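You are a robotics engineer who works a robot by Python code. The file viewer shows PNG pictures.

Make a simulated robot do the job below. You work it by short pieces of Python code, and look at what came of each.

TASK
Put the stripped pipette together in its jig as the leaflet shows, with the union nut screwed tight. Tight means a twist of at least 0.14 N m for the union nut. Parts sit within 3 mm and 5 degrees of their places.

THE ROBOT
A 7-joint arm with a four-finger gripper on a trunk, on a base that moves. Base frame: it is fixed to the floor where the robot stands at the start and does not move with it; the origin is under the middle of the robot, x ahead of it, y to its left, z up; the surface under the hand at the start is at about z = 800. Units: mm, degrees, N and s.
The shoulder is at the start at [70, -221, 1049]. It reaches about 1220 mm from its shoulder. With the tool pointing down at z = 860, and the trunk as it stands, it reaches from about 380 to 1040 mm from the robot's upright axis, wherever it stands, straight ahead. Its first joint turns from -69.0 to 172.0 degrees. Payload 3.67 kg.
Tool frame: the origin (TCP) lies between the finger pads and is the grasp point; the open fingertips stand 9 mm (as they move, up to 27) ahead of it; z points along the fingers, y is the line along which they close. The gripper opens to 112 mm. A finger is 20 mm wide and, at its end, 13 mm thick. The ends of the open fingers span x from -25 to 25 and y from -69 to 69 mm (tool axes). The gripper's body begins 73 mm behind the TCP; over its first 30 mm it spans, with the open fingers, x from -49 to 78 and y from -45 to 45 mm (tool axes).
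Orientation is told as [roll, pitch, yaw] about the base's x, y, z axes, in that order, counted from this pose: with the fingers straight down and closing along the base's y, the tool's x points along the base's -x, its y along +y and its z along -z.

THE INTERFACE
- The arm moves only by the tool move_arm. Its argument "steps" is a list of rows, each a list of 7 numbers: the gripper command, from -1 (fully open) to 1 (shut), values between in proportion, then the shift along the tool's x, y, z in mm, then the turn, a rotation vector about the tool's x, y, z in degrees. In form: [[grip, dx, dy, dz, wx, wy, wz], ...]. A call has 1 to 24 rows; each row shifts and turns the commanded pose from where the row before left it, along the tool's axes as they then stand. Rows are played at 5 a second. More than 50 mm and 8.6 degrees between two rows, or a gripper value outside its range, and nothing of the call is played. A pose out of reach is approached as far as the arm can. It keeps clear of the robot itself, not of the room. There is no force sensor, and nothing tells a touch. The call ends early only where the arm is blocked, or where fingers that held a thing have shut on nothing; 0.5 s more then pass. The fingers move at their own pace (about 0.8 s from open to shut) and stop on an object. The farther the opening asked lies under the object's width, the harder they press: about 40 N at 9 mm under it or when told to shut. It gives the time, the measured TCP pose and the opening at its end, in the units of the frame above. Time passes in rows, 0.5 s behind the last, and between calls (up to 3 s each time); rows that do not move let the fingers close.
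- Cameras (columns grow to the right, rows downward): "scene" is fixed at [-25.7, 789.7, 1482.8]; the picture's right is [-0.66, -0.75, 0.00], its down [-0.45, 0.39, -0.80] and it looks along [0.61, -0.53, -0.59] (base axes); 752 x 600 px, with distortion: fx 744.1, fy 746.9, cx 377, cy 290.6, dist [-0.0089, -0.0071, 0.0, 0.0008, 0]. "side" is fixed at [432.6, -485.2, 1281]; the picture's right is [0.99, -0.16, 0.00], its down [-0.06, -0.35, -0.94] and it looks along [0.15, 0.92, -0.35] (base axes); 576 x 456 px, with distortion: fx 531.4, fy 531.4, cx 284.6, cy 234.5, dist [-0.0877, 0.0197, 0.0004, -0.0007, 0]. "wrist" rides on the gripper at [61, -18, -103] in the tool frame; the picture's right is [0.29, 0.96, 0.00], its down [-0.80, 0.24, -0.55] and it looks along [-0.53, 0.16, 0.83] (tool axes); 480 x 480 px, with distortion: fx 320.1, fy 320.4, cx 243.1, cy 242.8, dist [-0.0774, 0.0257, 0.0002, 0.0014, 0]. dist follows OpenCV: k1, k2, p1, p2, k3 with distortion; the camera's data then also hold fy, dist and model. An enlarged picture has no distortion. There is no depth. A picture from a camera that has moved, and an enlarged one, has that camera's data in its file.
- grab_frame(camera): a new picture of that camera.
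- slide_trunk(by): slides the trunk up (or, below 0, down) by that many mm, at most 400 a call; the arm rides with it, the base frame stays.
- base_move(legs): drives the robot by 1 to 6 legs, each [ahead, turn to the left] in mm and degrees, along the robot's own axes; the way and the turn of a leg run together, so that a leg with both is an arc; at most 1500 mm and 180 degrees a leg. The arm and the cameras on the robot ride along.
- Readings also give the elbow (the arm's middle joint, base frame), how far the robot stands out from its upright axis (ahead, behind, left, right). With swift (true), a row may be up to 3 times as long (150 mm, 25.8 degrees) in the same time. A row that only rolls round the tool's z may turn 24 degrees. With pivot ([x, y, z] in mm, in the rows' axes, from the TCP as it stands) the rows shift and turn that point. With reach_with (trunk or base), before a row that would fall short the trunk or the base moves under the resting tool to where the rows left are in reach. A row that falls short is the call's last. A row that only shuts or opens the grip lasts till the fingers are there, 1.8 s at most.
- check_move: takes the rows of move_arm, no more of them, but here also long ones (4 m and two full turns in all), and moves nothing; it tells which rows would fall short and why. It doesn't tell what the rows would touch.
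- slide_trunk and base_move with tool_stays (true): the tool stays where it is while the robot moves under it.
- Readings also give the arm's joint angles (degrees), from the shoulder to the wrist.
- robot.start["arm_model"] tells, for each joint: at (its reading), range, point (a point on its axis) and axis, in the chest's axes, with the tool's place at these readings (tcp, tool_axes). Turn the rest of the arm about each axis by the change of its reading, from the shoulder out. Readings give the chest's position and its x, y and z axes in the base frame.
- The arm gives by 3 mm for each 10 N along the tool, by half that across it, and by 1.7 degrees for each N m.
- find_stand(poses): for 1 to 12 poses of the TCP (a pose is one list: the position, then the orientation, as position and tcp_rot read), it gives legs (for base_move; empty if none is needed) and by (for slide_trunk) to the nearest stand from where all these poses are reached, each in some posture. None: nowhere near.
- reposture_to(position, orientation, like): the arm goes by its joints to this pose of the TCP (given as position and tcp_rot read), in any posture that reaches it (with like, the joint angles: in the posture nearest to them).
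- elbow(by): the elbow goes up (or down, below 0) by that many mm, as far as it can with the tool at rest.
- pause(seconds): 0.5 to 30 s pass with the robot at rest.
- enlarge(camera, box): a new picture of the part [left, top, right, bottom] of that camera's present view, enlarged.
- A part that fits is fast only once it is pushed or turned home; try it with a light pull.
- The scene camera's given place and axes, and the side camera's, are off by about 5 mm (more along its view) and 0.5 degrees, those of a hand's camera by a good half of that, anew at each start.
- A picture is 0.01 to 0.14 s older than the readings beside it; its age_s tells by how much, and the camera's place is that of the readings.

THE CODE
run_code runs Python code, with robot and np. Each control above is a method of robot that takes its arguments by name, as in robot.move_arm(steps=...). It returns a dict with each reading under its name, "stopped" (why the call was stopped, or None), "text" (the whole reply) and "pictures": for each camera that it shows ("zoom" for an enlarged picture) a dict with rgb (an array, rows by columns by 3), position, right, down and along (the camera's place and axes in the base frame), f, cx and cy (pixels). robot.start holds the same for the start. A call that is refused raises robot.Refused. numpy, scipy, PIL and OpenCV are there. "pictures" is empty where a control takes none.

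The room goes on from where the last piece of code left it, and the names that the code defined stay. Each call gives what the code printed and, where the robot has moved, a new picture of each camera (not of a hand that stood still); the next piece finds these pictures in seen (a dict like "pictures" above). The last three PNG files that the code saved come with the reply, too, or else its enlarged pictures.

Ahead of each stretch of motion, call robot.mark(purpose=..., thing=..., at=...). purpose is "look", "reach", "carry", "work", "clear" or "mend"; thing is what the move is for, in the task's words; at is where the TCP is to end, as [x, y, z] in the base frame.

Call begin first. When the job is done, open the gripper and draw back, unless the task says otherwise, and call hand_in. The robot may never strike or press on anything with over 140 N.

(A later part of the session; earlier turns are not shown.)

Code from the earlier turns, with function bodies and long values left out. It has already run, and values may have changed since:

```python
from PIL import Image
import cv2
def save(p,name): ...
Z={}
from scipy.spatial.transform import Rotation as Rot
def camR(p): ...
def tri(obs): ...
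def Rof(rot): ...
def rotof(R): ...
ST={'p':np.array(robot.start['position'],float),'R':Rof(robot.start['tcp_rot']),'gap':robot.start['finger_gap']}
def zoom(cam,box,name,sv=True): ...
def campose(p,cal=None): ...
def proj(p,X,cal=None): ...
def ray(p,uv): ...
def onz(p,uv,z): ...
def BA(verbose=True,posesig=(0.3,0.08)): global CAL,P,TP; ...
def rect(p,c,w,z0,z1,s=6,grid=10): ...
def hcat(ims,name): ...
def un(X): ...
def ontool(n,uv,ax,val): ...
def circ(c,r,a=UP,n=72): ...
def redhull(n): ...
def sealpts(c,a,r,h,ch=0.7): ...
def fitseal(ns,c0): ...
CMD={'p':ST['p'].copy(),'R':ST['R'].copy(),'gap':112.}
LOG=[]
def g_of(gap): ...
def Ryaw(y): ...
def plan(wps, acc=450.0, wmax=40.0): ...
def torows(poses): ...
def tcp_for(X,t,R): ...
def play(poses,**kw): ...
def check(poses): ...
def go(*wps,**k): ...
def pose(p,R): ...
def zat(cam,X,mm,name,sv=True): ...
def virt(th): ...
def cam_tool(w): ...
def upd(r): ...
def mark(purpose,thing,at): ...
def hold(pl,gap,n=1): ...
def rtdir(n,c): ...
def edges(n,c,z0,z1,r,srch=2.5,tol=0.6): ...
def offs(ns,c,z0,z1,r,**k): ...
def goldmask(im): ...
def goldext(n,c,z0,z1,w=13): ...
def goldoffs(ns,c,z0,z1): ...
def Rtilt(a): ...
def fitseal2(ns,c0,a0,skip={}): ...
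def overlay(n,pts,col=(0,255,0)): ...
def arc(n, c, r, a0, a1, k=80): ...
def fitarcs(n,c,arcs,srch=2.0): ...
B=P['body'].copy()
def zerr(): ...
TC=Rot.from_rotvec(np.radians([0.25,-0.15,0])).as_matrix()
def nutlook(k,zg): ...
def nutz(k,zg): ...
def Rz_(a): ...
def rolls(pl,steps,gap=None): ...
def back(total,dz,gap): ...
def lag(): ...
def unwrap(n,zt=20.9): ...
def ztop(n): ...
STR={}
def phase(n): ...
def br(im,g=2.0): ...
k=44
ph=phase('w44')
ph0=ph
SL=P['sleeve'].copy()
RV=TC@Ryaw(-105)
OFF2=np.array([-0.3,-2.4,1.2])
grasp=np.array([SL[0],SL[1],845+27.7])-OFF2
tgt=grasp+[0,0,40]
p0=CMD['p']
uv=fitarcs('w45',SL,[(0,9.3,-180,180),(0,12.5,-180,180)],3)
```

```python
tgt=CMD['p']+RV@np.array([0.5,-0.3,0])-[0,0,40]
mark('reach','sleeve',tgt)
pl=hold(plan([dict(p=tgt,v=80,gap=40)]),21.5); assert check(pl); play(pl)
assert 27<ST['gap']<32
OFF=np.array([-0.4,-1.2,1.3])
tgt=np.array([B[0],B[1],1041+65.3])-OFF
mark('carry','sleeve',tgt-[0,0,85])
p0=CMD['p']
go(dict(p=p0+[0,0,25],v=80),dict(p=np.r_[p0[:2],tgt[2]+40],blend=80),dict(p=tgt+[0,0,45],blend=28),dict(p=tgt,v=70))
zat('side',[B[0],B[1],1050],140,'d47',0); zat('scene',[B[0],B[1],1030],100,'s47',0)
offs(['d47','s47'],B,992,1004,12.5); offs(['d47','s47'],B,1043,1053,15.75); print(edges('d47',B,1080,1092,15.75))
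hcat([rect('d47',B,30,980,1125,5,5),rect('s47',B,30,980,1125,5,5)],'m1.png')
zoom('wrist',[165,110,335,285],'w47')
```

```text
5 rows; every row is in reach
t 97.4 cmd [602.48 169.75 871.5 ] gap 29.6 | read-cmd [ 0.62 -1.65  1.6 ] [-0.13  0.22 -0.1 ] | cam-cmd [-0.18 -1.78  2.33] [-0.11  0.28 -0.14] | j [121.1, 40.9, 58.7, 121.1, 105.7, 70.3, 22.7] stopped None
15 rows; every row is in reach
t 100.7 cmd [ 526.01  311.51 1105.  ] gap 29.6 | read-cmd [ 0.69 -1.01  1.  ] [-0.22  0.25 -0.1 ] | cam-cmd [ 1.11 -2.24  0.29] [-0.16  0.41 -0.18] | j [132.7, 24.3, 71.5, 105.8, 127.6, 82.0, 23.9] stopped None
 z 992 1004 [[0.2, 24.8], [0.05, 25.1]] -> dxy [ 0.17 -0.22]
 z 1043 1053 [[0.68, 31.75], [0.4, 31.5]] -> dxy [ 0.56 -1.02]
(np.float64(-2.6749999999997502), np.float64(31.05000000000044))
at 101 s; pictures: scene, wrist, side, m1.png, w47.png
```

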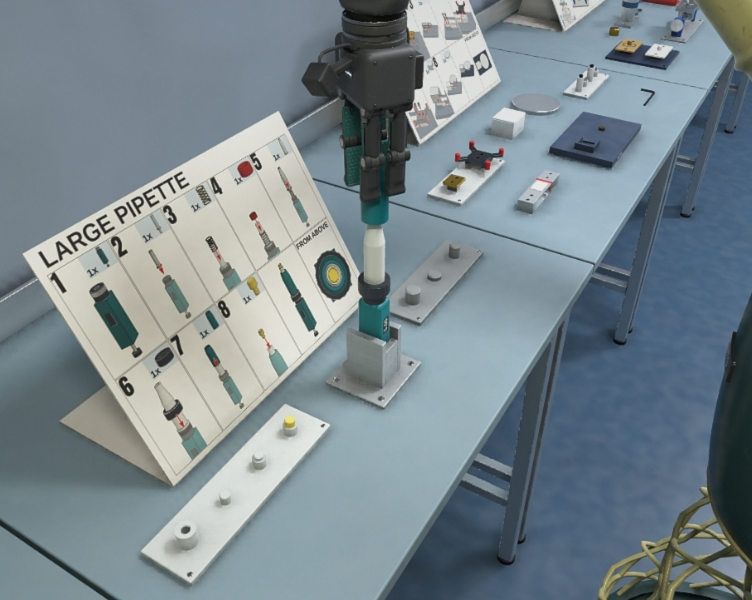

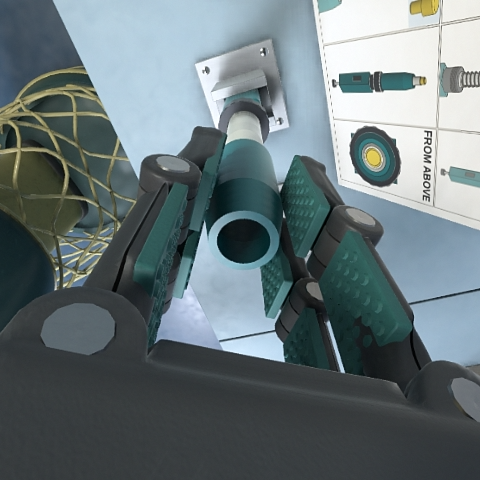

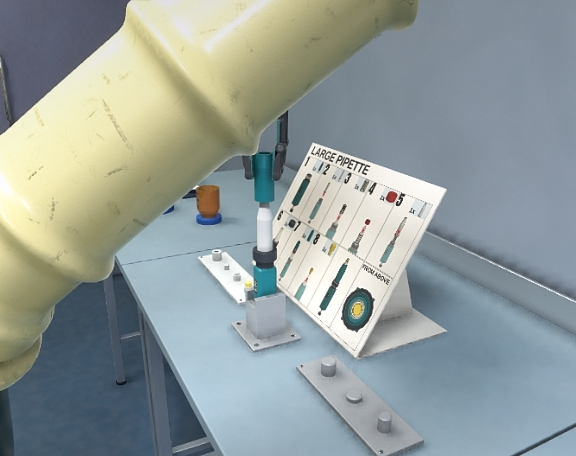

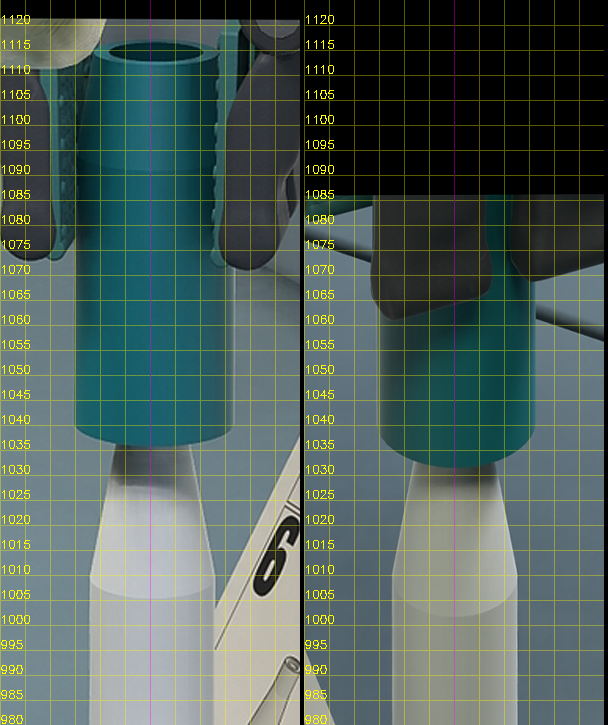

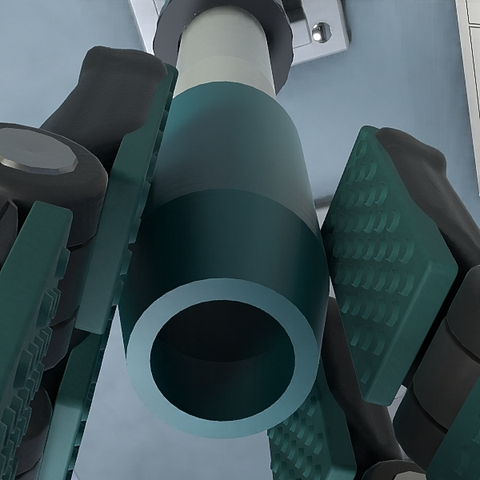

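```python
p0=CMD['p']+[-0.5,0.7,0]
go(dict(p=p0-[0,0,18],v=60),dict(p=p0-[0,0,36],v=35),dict(p=p0-[0,0,74],v=55),dict(p=p0-[0,0,86],v=20))
def look(k,z=1000,mm=140,z0=925,z1=1065):
    zat('side',[B[0],B[1],z],mm,'d%d'%k,0); zat('scene',[B[0],B[1],z],mm*0.9,'s%d'%k,0)
    s=800/(z1-z0); hcat([br(rect('d%d'%k,B,30,z0,z1,s,5),1.3),br(rect('s%d'%k,B,30,z0,z1,s,5),1.3)],'m1.png')
look(48)
```

```text
12 rows; every row is in reach
t 103.4 cmd [ 525.51  312.21 1019.  ] gap 29.6 | read-cmd [ 0.49 -0.51  3.9 ] [-0.06  0.1  -0.2 ] | cam-cmd [ 0.04 -1.71  5.52] [-0.09  0.23 -0.18] | j [129.0, 23.9, 67.9, 110.3, 122.5, 75.3, 26.7] stopped None
at 103 s; pictures: scene, wrist, side, m1.png
```

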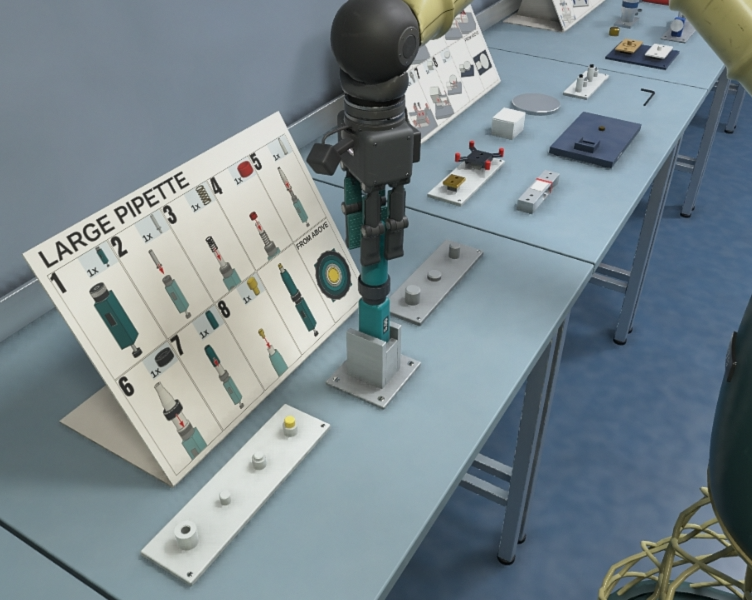

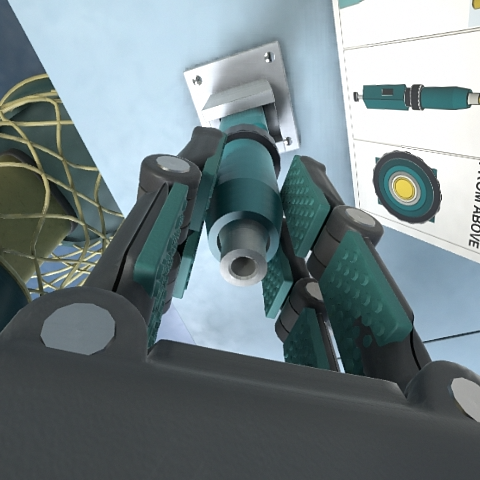

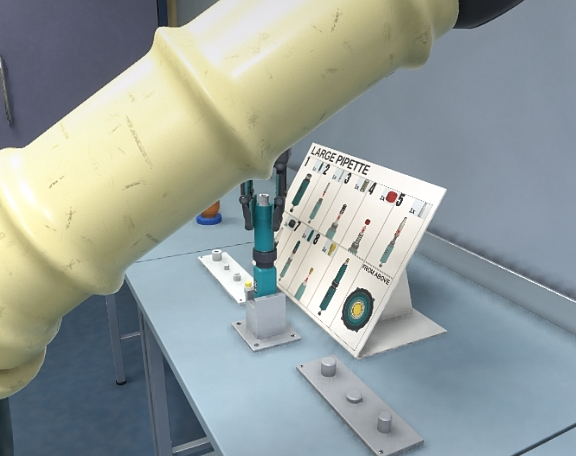

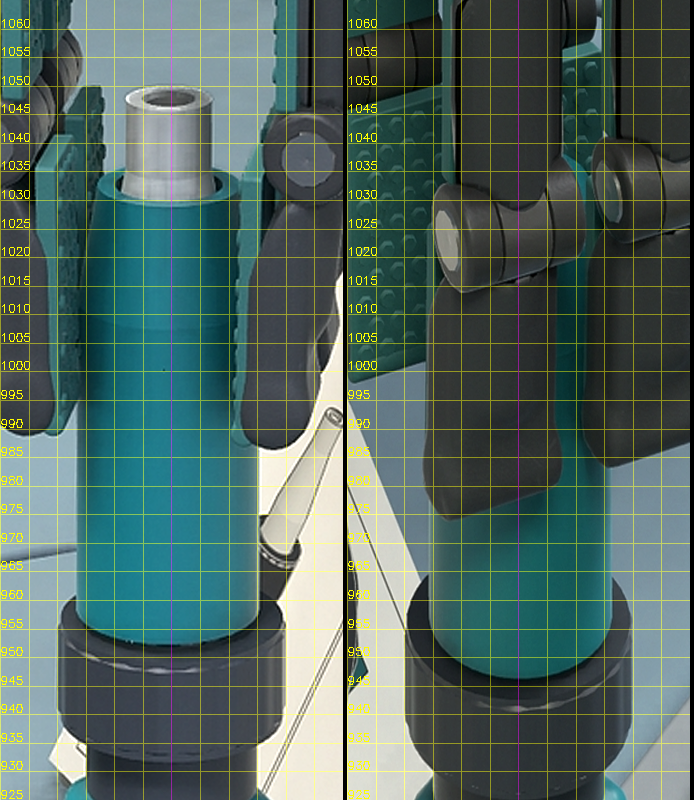

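```python
mark('work','sleeve',CMD['p']+[0,0,2])
go(dict(p=CMD['p']-[0,0,5],v=10))
look(49)
hcat([br(rect(n,B,26,935,1060,6.5,5),1.3) for n in ['d48','d49','s48','s49']],'m1.png')
```

```text
3 rows; every row is in reach
t 104.2 cmd [ 525.51  312.21 1014.  ] gap 29.6 | read-cmd [ 0.39 -0.71  8.9 ] [-0.06  0.1  -0.2 ] | cam-cmd [-0.08 -1.87 10.53] [-0.01  0.18 -0.19] | j [129.0, 23.9, 67.9, 110.3, 122.5, 75.2, 26.7] stopped None
at 104 s; pictures: scene, wrist, side, m1.png
```

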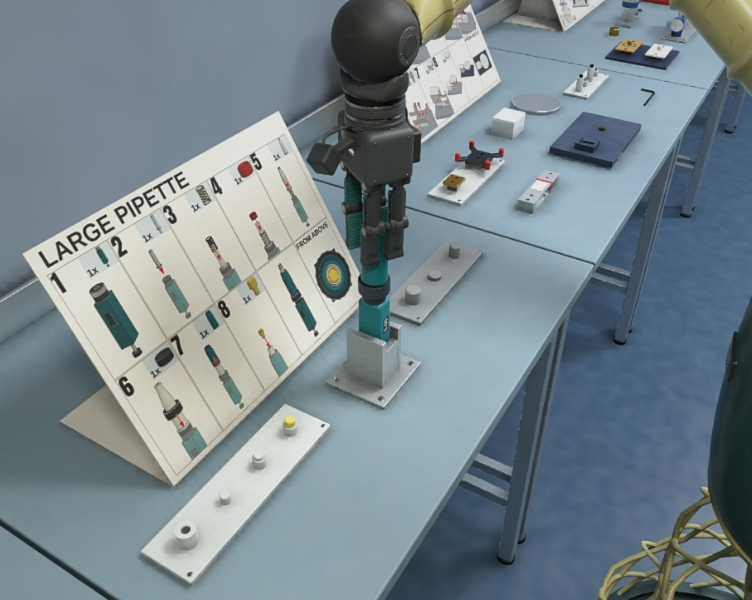

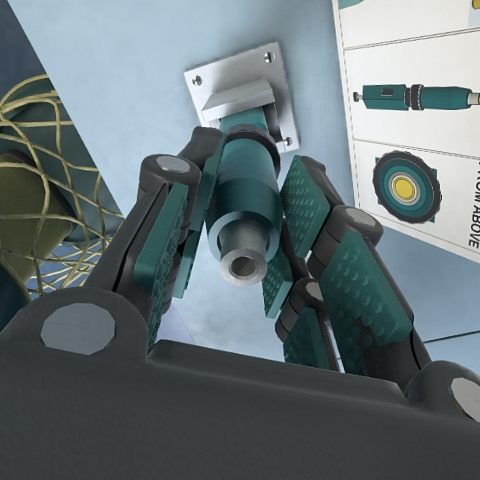

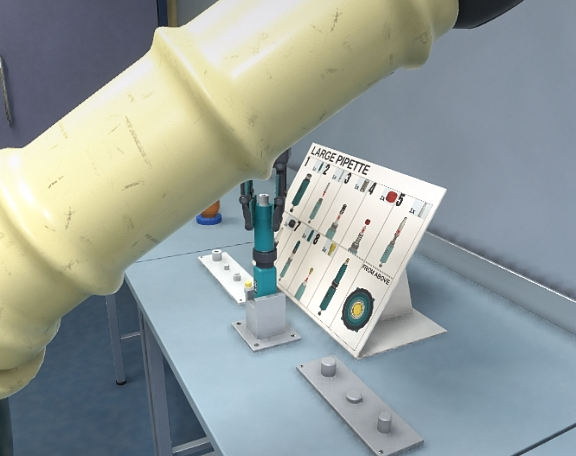

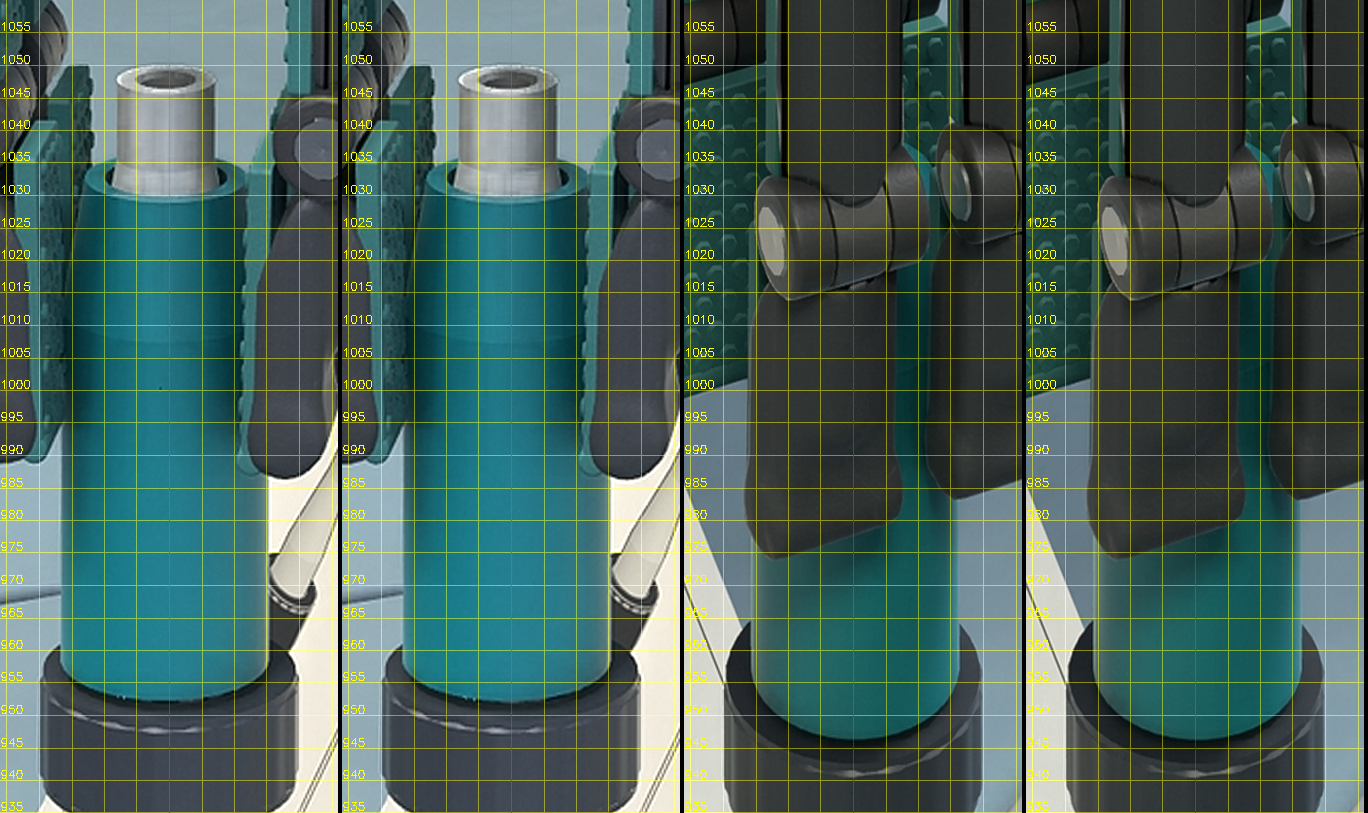

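```python
TL=tri([('0scene',(22,253)),('0side',(312,143))])[0]; TR=tri([('0scene',(278,111)),('0side',(447,188))])[0]; BL=onz('0scene',(173,485),800.5)
ex=(TR-TL)/np.linalg.norm(TR-TL); ey=BL-TL; ey-=ex*(ey@ex); ey/=np.linalg.norm(ey); nn=np.cross(ex,ey)
def onleaf(n,uv):
    o,d=ray(n,uv); X=o+d*((TL-o)@nn)/(d@nn); return np.array([(X-TL)@ex,(X-TL)@ey])
def leaf(n,uv,w,h,s):
    c=onleaf(n,uv); a,b=np.meshgrid(np.arange(-w,w,1/s)+c[0],np.arange(-h,h,1/s)+c[1]); q=proj(n,TL+a[...,None]*ex+b[...,None]*ey).astype(np.float32)
    return cv2.remap(np.asarray(Z[n]['rgb']).astype(np.uint8),q[...,0],q[...,1],cv2.INTER_CUBIC)
hcat([leaf('c',(248,272),16,40,11),leaf('b',(490,410),22,30,14.67)],'m1.png')
```

```text
at 104 s; pictures: m1.png
```

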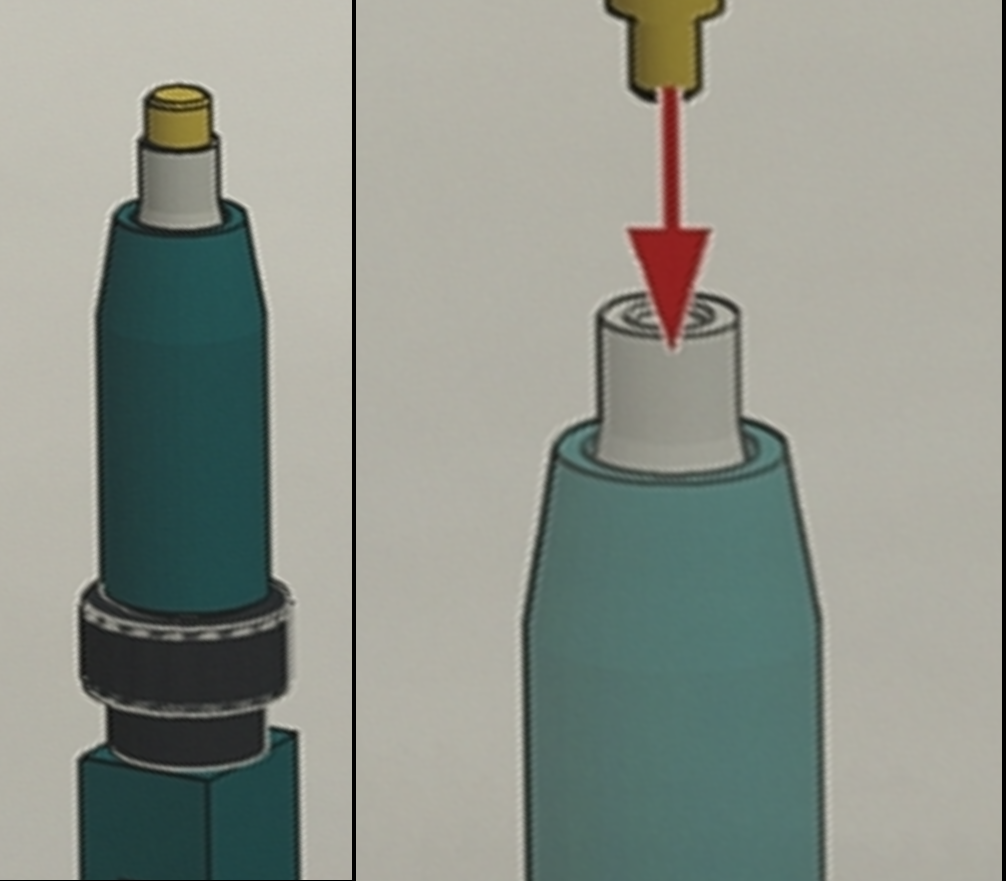

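```python
go(dict(p=CMD['p']+[0,0,10.3],v=18))
look(50)
hcat([br(rect(n,B,26,915,1060,5.6,5),1.3) for n in ['d49','d50','s49','s50']],'m1.png')
```

```text
4 rows; every row is in reach
t 105.3 cmd [ 525.51  312.21 1024.3 ] gap 29.6 | read-cmd [ 0.79 -1.01  0.7 ] [-0.1   0.32 -0.1 ] | cam-cmd [ 0.28 -0.67  0.59] [-0.06  0.32 -0.18] | j [129.1, 23.9, 67.9, 110.2, 122.7, 75.4, 26.6] stopped None
at 105 s; pictures: scene, wrist, side, m1.png
```

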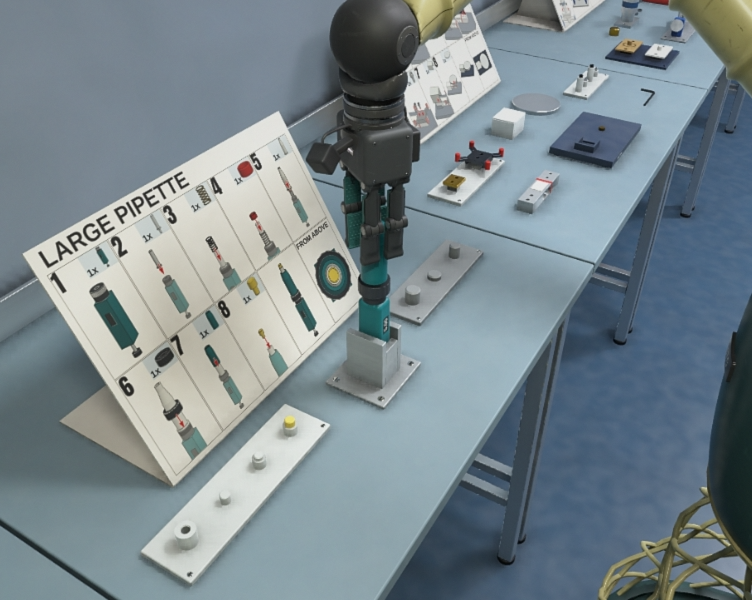

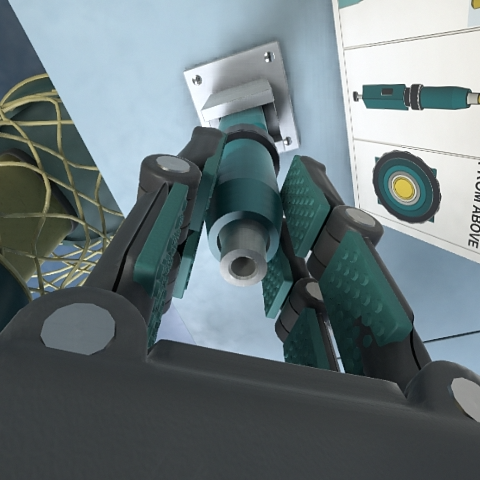

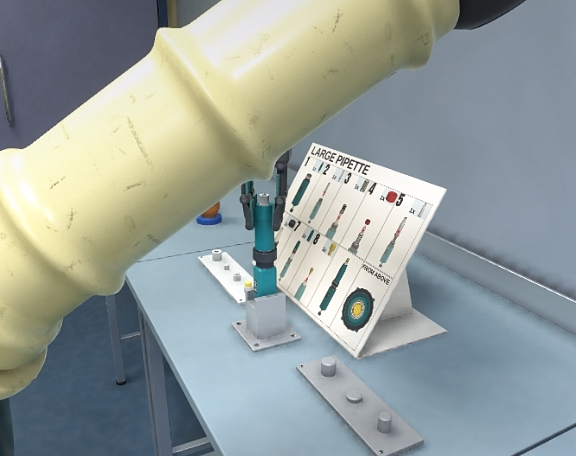

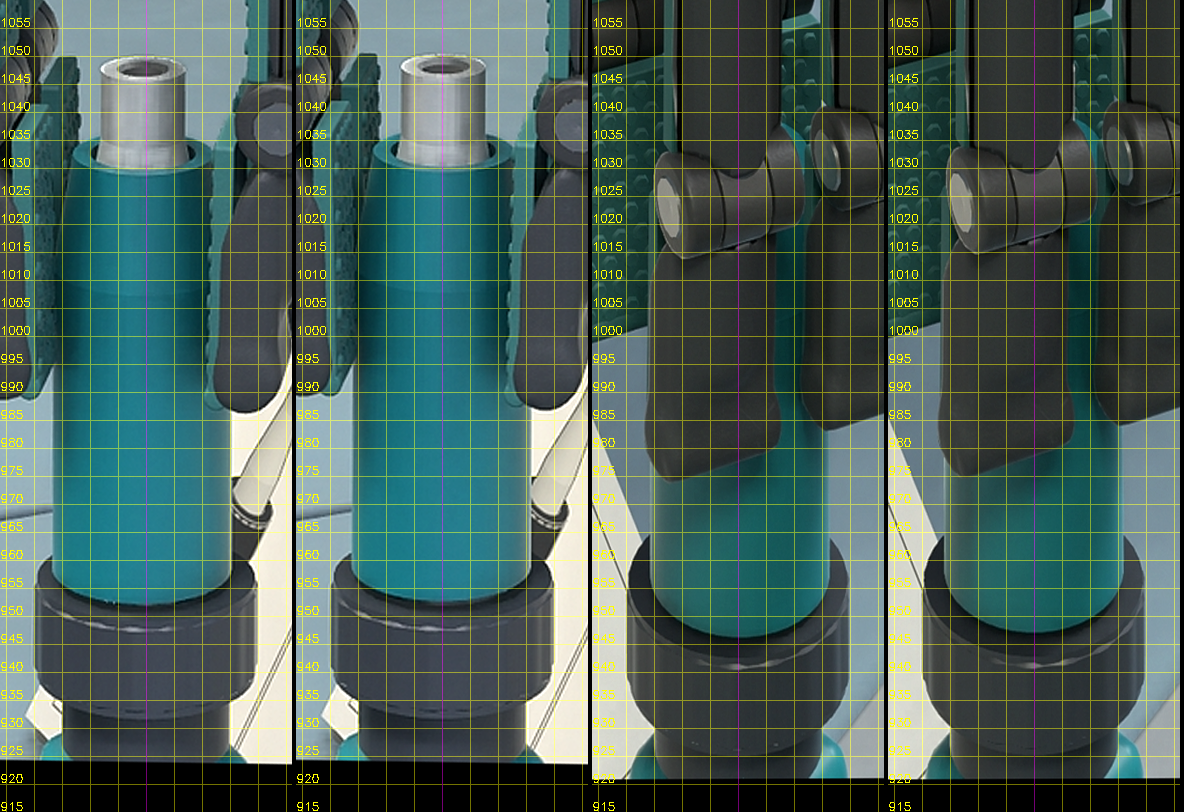

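```python
go(dict(p=CMD['p']+[0,0,2.0],v=10))
look(51)
hcat([br(rect(n,B,26,915,1060,5.6,5),1.3) for n in ['d49','d51','s49','s51']],'m1.png')
```

```text
2 rows; every row is in reach
t 106.0 cmd [ 525.51  312.21 1026.3 ] gap 29.6 | read-cmd [0.09 0.79 0.  ] [-0.1   0.32 -0.1 ] | cam-cmd [ 0.22 -0.68  1.96] [-0.13  0.31 -0.15] | j [129.2, 23.9, 68.1, 110.1, 122.9, 75.6, 26.5] stopped None
at 106 s; pictures: scene, wrist, side, m1.png
```

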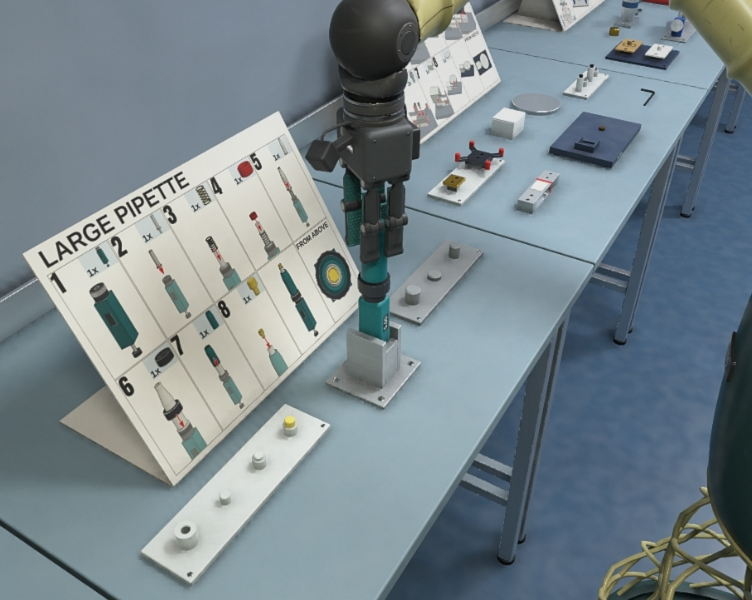

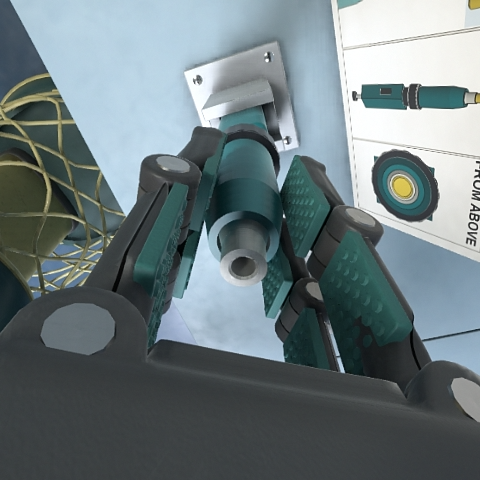

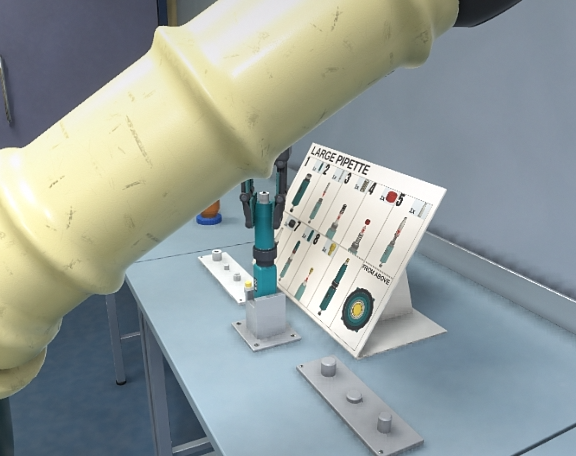

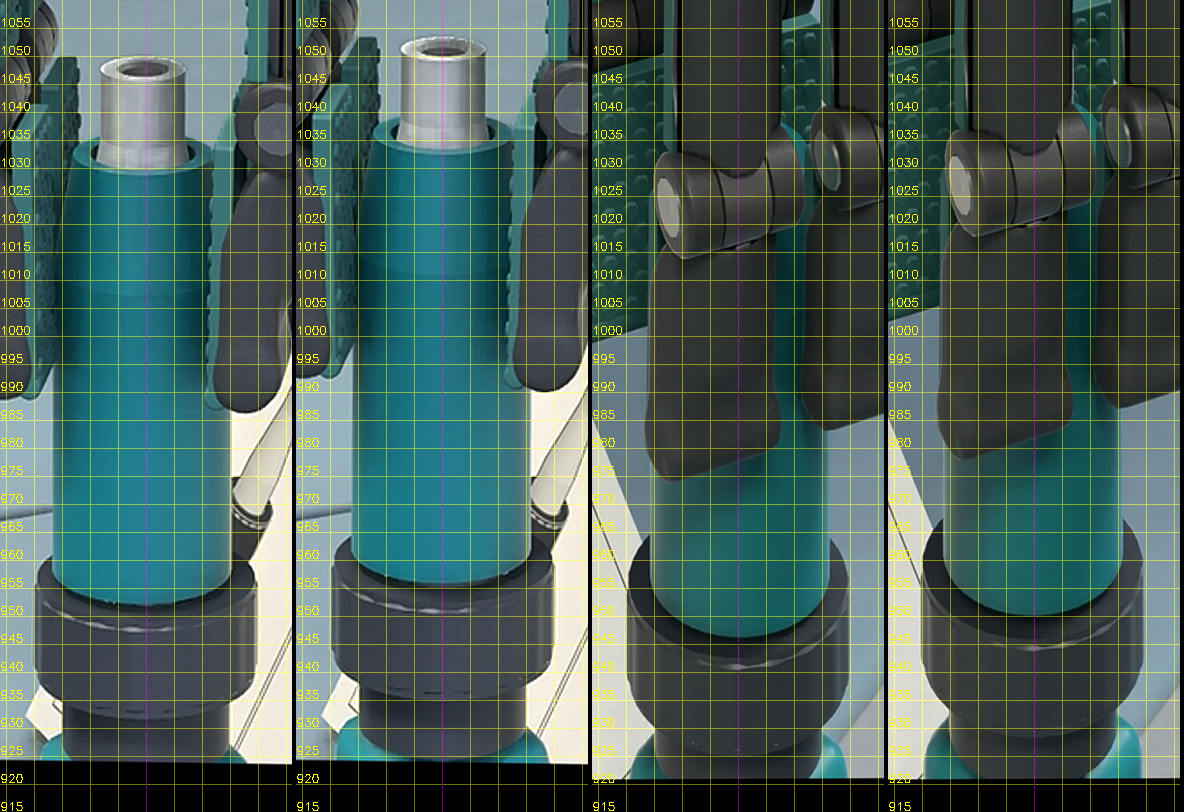

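```python
YP=P['yellow'].copy(); OFF1=np.array([0.5,-1.7,1.2])
grasp=tcp_for(YP,[-15,0,20.8],RV)-OFF1; tgt=grasp+[0,0,20]
p0=CMD['p']-[0,0,5]
mark('work','sleeve',p0)
go(dict(p=p0,v=15))
mark('clear','sleeve',p0+[0,0,70])
play(hold([],44))
mark('reach','yellow plug',grasp)
go(dict(p=p0+[0,0,92],v=170,blend=28),dict(p=np.r_[tgt[:2],p0[2]+80],blend=70,gap=38),dict(p=tgt+[0,0,40],gap=28),dict(p=tgt,v=100))
print(ST['last']['elbow'])
zat('wrist',YP,45,'w52'); zat('side',YP+[0,0,10],70,'d52'); zat('scene',YP+[0,0,10],80,'s52')
uv=fitarcs('w52',YP,[(0,5.2,-180,180),(-0.8,6,-180,180)],3)
print(ST['R'].T@(YP-ST['p']),ST['rR'].T@(YP-ST['rp']))
for z in (39,40,41,42): print(ontool('w52',uv,2,z))
```

```text
2 rows; every row is in reach
t 106.8 cmd [ 525.51  312.21 1021.3 ] gap 29.6 | read-cmd [ 0.09 -0.31  3.1 ] [-0.18  0.03 -0.2 ] | cam-cmd [ 1.72 -1.31  3.84] [-0.2   0.17 -0.11] | j [128.7, 23.9, 68.3, 110.2, 122.3, 75.6, 26.9] stopped None
t 107.3 cmd [ 525.51  312.21 1021.3 ] gap 44.7 | read-cmd [ 0.69 -0.51  2.2 ] [-0.18  0.03 -0.2 ] | cam-cmd [ 1.33 -0.08  0.96] [-0.13  0.18 -0.17] | j [128.7, 24.0, 68.3, 110.3, 122.2, 75.6, 26.9] stopped None
14 rows; every row is in reach
t 110.5 cmd [513.17 473.41 867.72] gap 27.3 | read-cmd [-1.27 -0.31  0.38] [-0.28  0.05  0.2 ] | cam-cmd [-0.03 -1.96 -0.17] [-0.3   0.17  0.26] | j [116.6, 5.0, 63.3, 94.8, 116.8, 66.2, 28.9] stopped None
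[591.5, 33.1, 1268.6]
[-14.47   0.42  39.51] [-15.79   1.97  40.05]
[-14.48   0.42  39.  ]
[-15.     0.55  40.  ]
[-15.52   0.68  41.  ]
[-16.05   0.81  42.  ]
at 111 s; pictures: scene, wrist, side, w52.png, d52.png, s52.png
```

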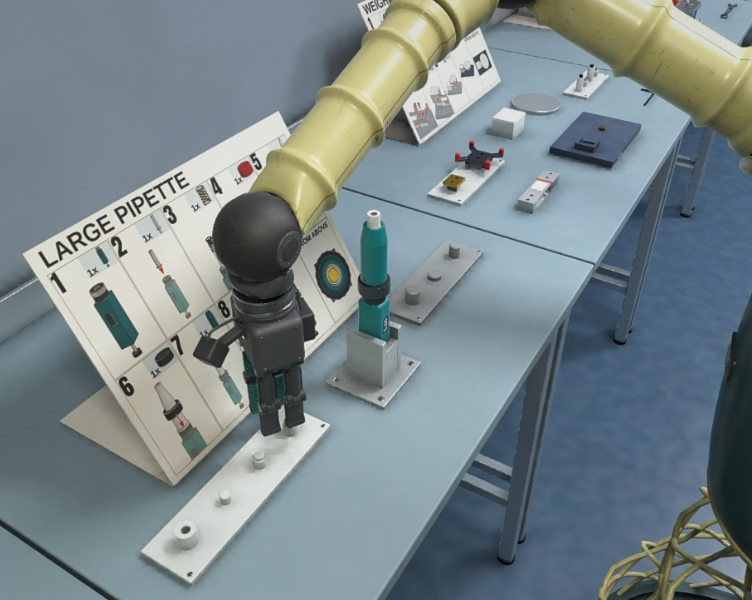

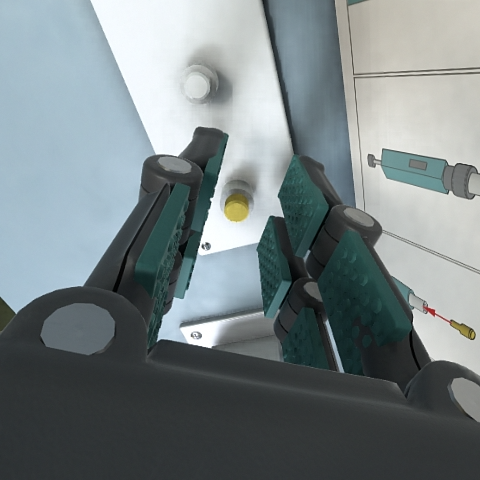

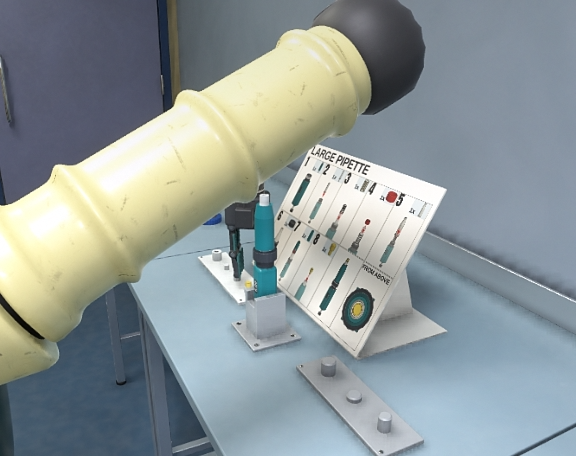

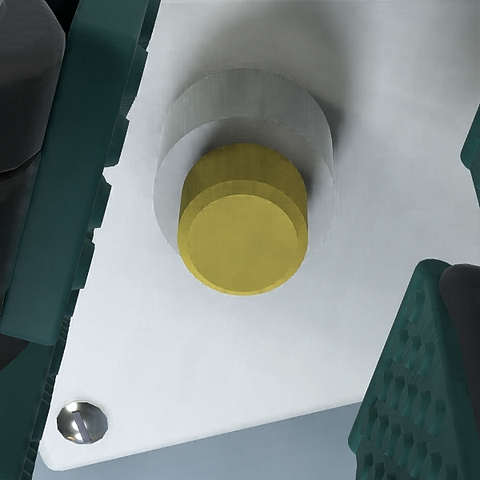

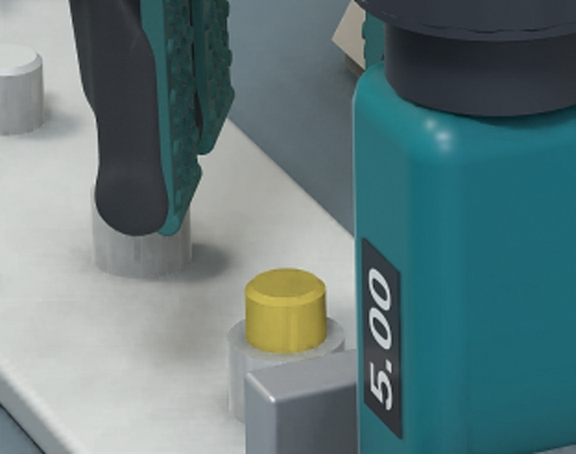

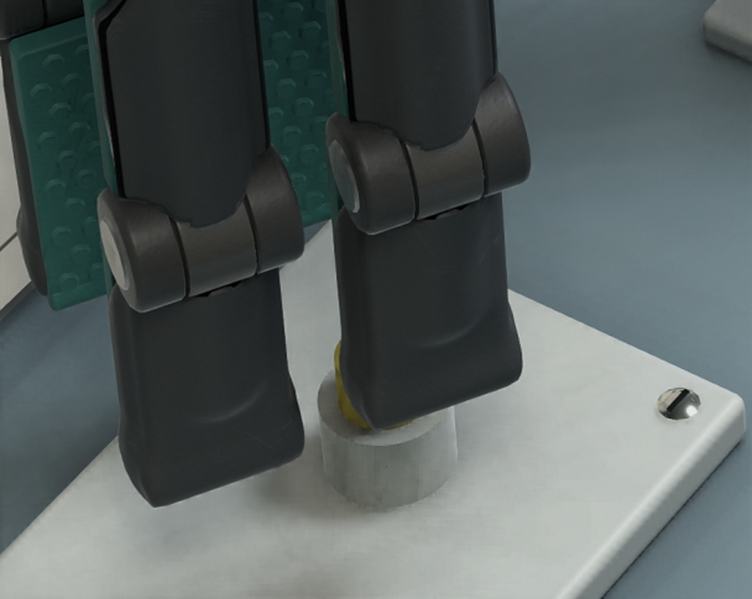

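```python
tip=ontool('d52',(172,235),0,-25); top=ontool('d52',(285.5,283),0,-14.8); hb=ontool('d52',(286,353),0,-20.6); print(tip,top,hb)
dz=hb[2]-tip[2]-1.2; print(dz); assert 17<dz<22
tgt=CMD['p']+RV@np.array([0.1,0.5,0])-[0,0,dz]
mark('reach','yellow plug',tgt)
pl=hold(plan([dict(p=tgt,v=50,gap=20)]),3); assert check(pl); play(pl)
zat('wrist',YP,45,'w53'); zat('side',YP+[0,0,10],70,'d53')
```

```text
[-25.   -14.9   26.59] [-14.8    0.63  38.73] [-20.6    1.46  47.8 ]
20.013073655964536
4 rows; every row is in reach
t 112.2 cmd [513.67 473.37 847.71] gap 12.5 | read-cmd [-0.17 -1.07  1.29] [-0.35  0.18 -0.2 ] | cam-cmd [-0.15 -1.46  2.11] [-0.36  0.2  -0.34] | j [115.6, 4.5, 62.4, 94.8, 116.0, 65.1, 29.8] stopped None
at 112 s; pictures: scene, wrist, side, w53.png, d53.png
```

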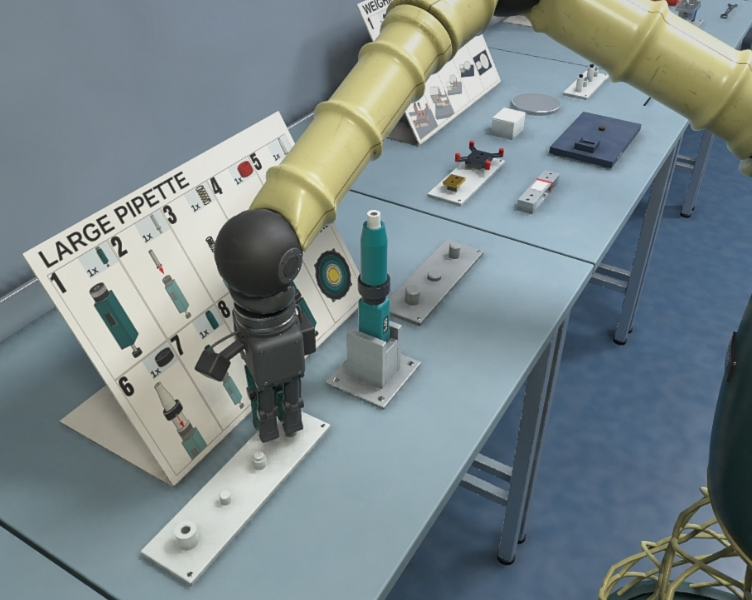

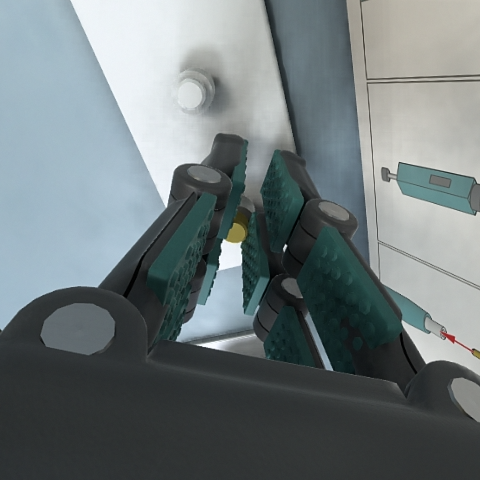

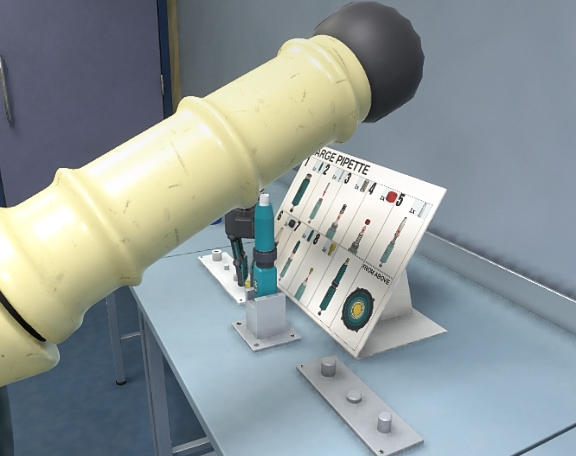

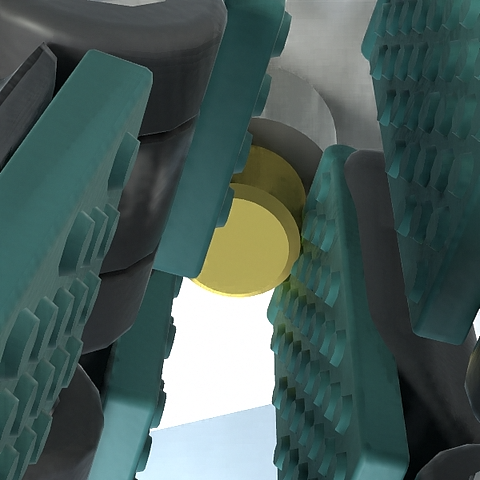

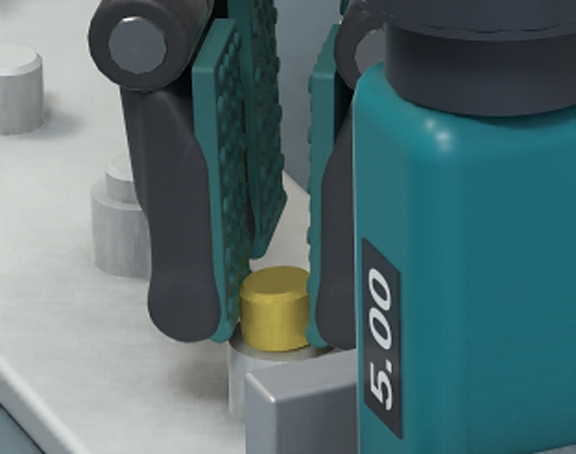

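```python
uv=fitarcs('w53',YP,[(0,5.2,-180,180)],2); tp=ontool('w53',uv,2,20.3); print(tp)
OFF=np.array([0.4,-1.2,1.2])
tgt=tcp_for([B[0]+0.3,B[1]+0.3,1047.4+6],[tp[0],0,39.5],Ryaw(-105))-OFF
mark('carry','yellow plug',tgt-[0,0,16])
p0=CMD['p']
go(dict(p=p0+[0,0,16],v=50),dict(p=np.r_[p0[:2],tgt[2]+35],blend=80),dict(p=tgt+[0,0,35],blend=28),dict(p=tgt,v=70))
zat('side',[B[0],B[1],1055],55,'d54',0); zat('scene',[B[0],B[1],1055],55,'s54',0); zat('wrist',[B[0],B[1],1065],45,'w54')
offs(['d54','s54'],B,1036,1043,7.5); offs(['d54','s54'],B,1055,1060,3.5,srch=2,tol=0.4)
hcat([br(rect(n,B,20,1025,1085,12,5),1.3) for n in ['d54','s54']],'m1.png')
```

```text
[-15.09  -0.32  20.3 ]
14 rows; every row is in reach
t 115.4 cmd [ 529.42  326.39 1091.7 ] gap 12.5 | read-cmd [ 1.18 -2.09  0.3 ] [-0.35  0.18 -0.2 ] | cam-cmd [ 0.45 -1.71  1.18] [-0.32  0.11 -0.26] | j [131.1, 22.9, 71.5, 104.8, 126.3, 81.4, 24.4] stopped None
 z 1036 1043 [[0.2, 15.1], [-0.55, 15.1]] -> dxy [0.26 0.5 ]
 z 1055 1060 [[1.25, 7.5], [-0.18, 7.45]] -> dxy [ 1.16 -0.79]
at 115 s; pictures: scene, wrist, side, w54.png, m1.png
```

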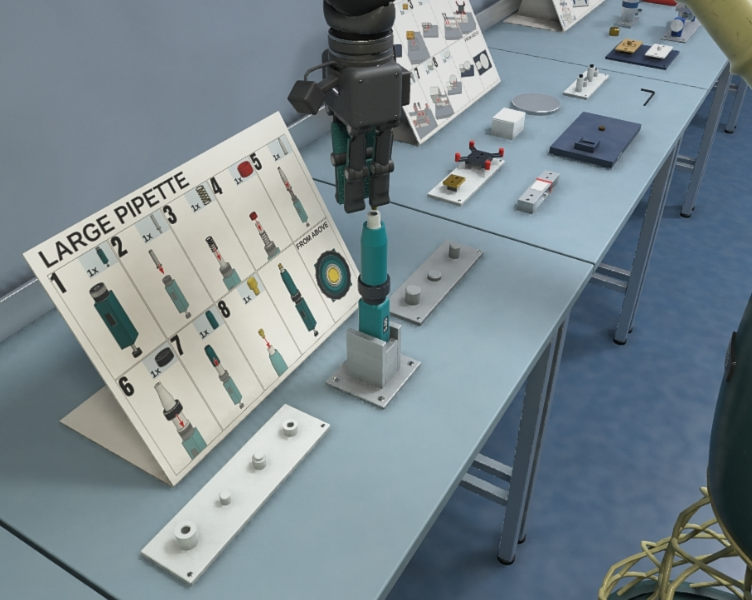

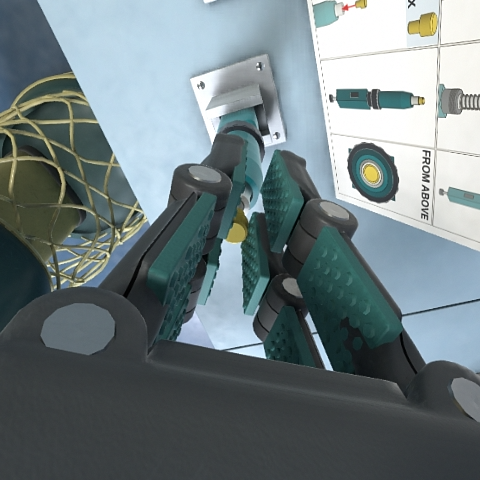

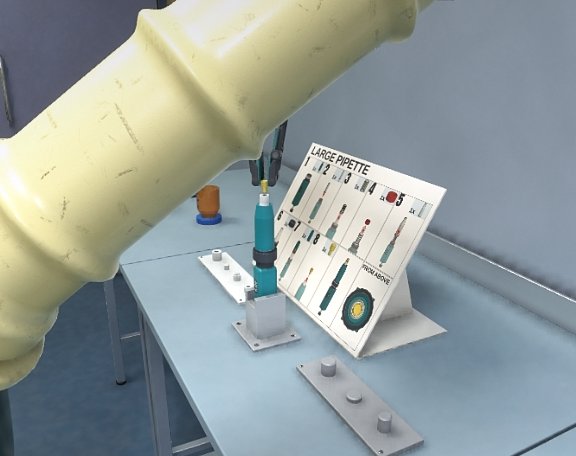

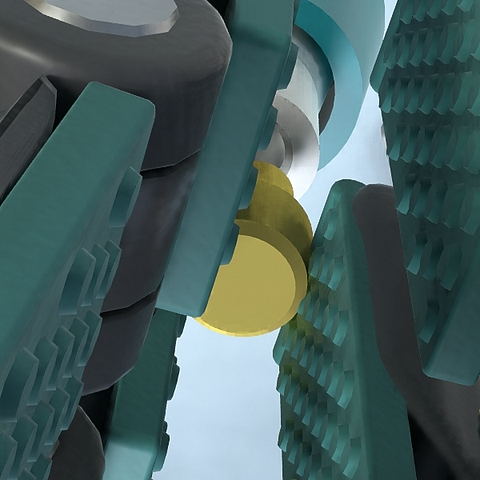

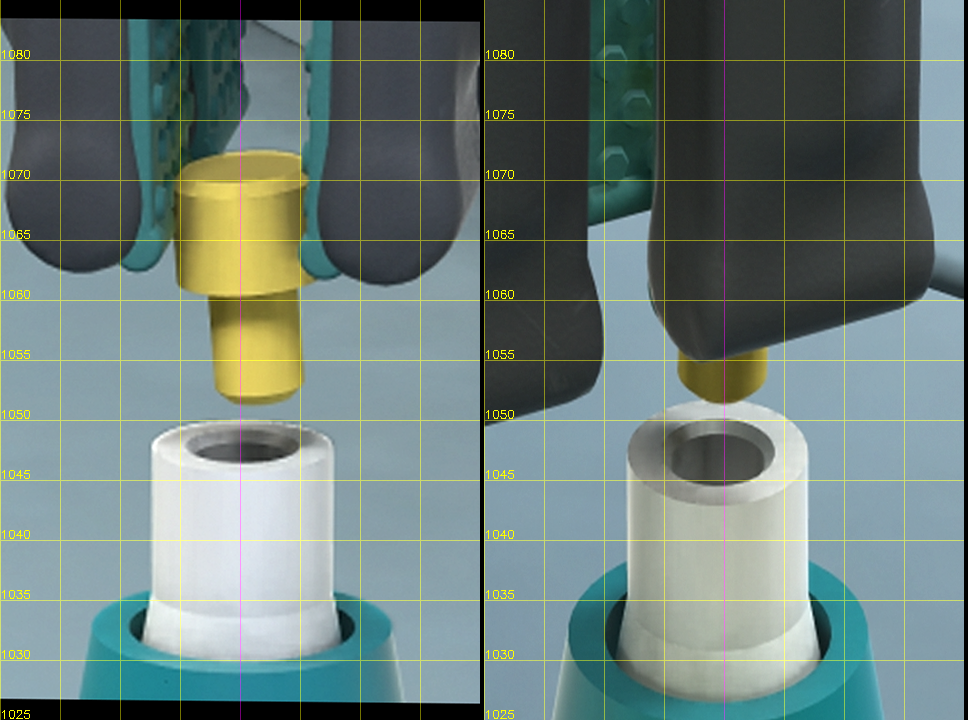

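```python
def plugmodel(c,a):  # c: top centre, a: axis up
    return [(0,5.1),(-0.9,6),(-9,6),(-9,3.72),(-18.2,3.72),(-19,2.9)]
T0=np.array([B[0]+0.26,B[1]+0.5,1047.6])
# tie the wrist picture to the shaft's tip
print('tip in wrist',proj('w54',T0))
ut=fitarcs('w54',T0,[(0,7.5,-125,-35),(0,4.6,-110,-60)],2.0); print(ut)
ut2=fitarcs('w54',T0,[(-15,12.5,-125,-35),(-15,9.3,-95,-45)],2.0); print(ut2)
Y0_=np.array([B[0]+0.2,B[1]-0.5,1071.3])
uw=fitarcs('w54',Y0_,[(0,5.1,-235,10),(-0.9,6,-225,5)],2.5); ud=fitarcs('d54',Y0_,[(0,5.1,-180,180)],1.5)
XT_=tri([('w54',uw-(ut-proj('w54',T0))),('d54',ud)]); print('top',XT_,XT_[0]-T0, tri([('w54',uw),('d54',ud)])[0]-T0)
for z in (1053,1055,1057): print(z,edges('d54',B,z,z+2,3.72,srch=2.5,tol=0.3))
print(edges('s54',B,1053.5,1055.5,3.72,srch=2,tol=0.3))
print('in tool',ontool('w54',uw,2,21),ontool('w53',uv,2,21))
hcat([Z['w54']['_ov'].repeat(2,0).repeat(2,1)[:760,250:850],Z['d54']['_ov']],'m1.png')
```

```text
tip in wrist [247.05 152.33]
[247.26 154.59]
[247.77 153.08]
top (array([ 525.89,  309.4 , 1071.23]), array([0.1, 0.1])) [ 0.02 -1.42 23.63] [ 0.02 -1.62 23.69]
1053 (np.float64(1.530000000000138), np.float64(7.500000000000107))
1055 (np.float64(1.3800000000001358), np.float64(7.500000000000107))
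1057 (np.float64(1.2300000000001337), np.float64(7.500000000000107))
(np.float64(-0.17000000000002702), np.float64(7.399999999999975))
in tool [-15.61   0.05  21.  ] [-15.52  -0.22  21.  ]
at 115 s; pictures: m1.png
```

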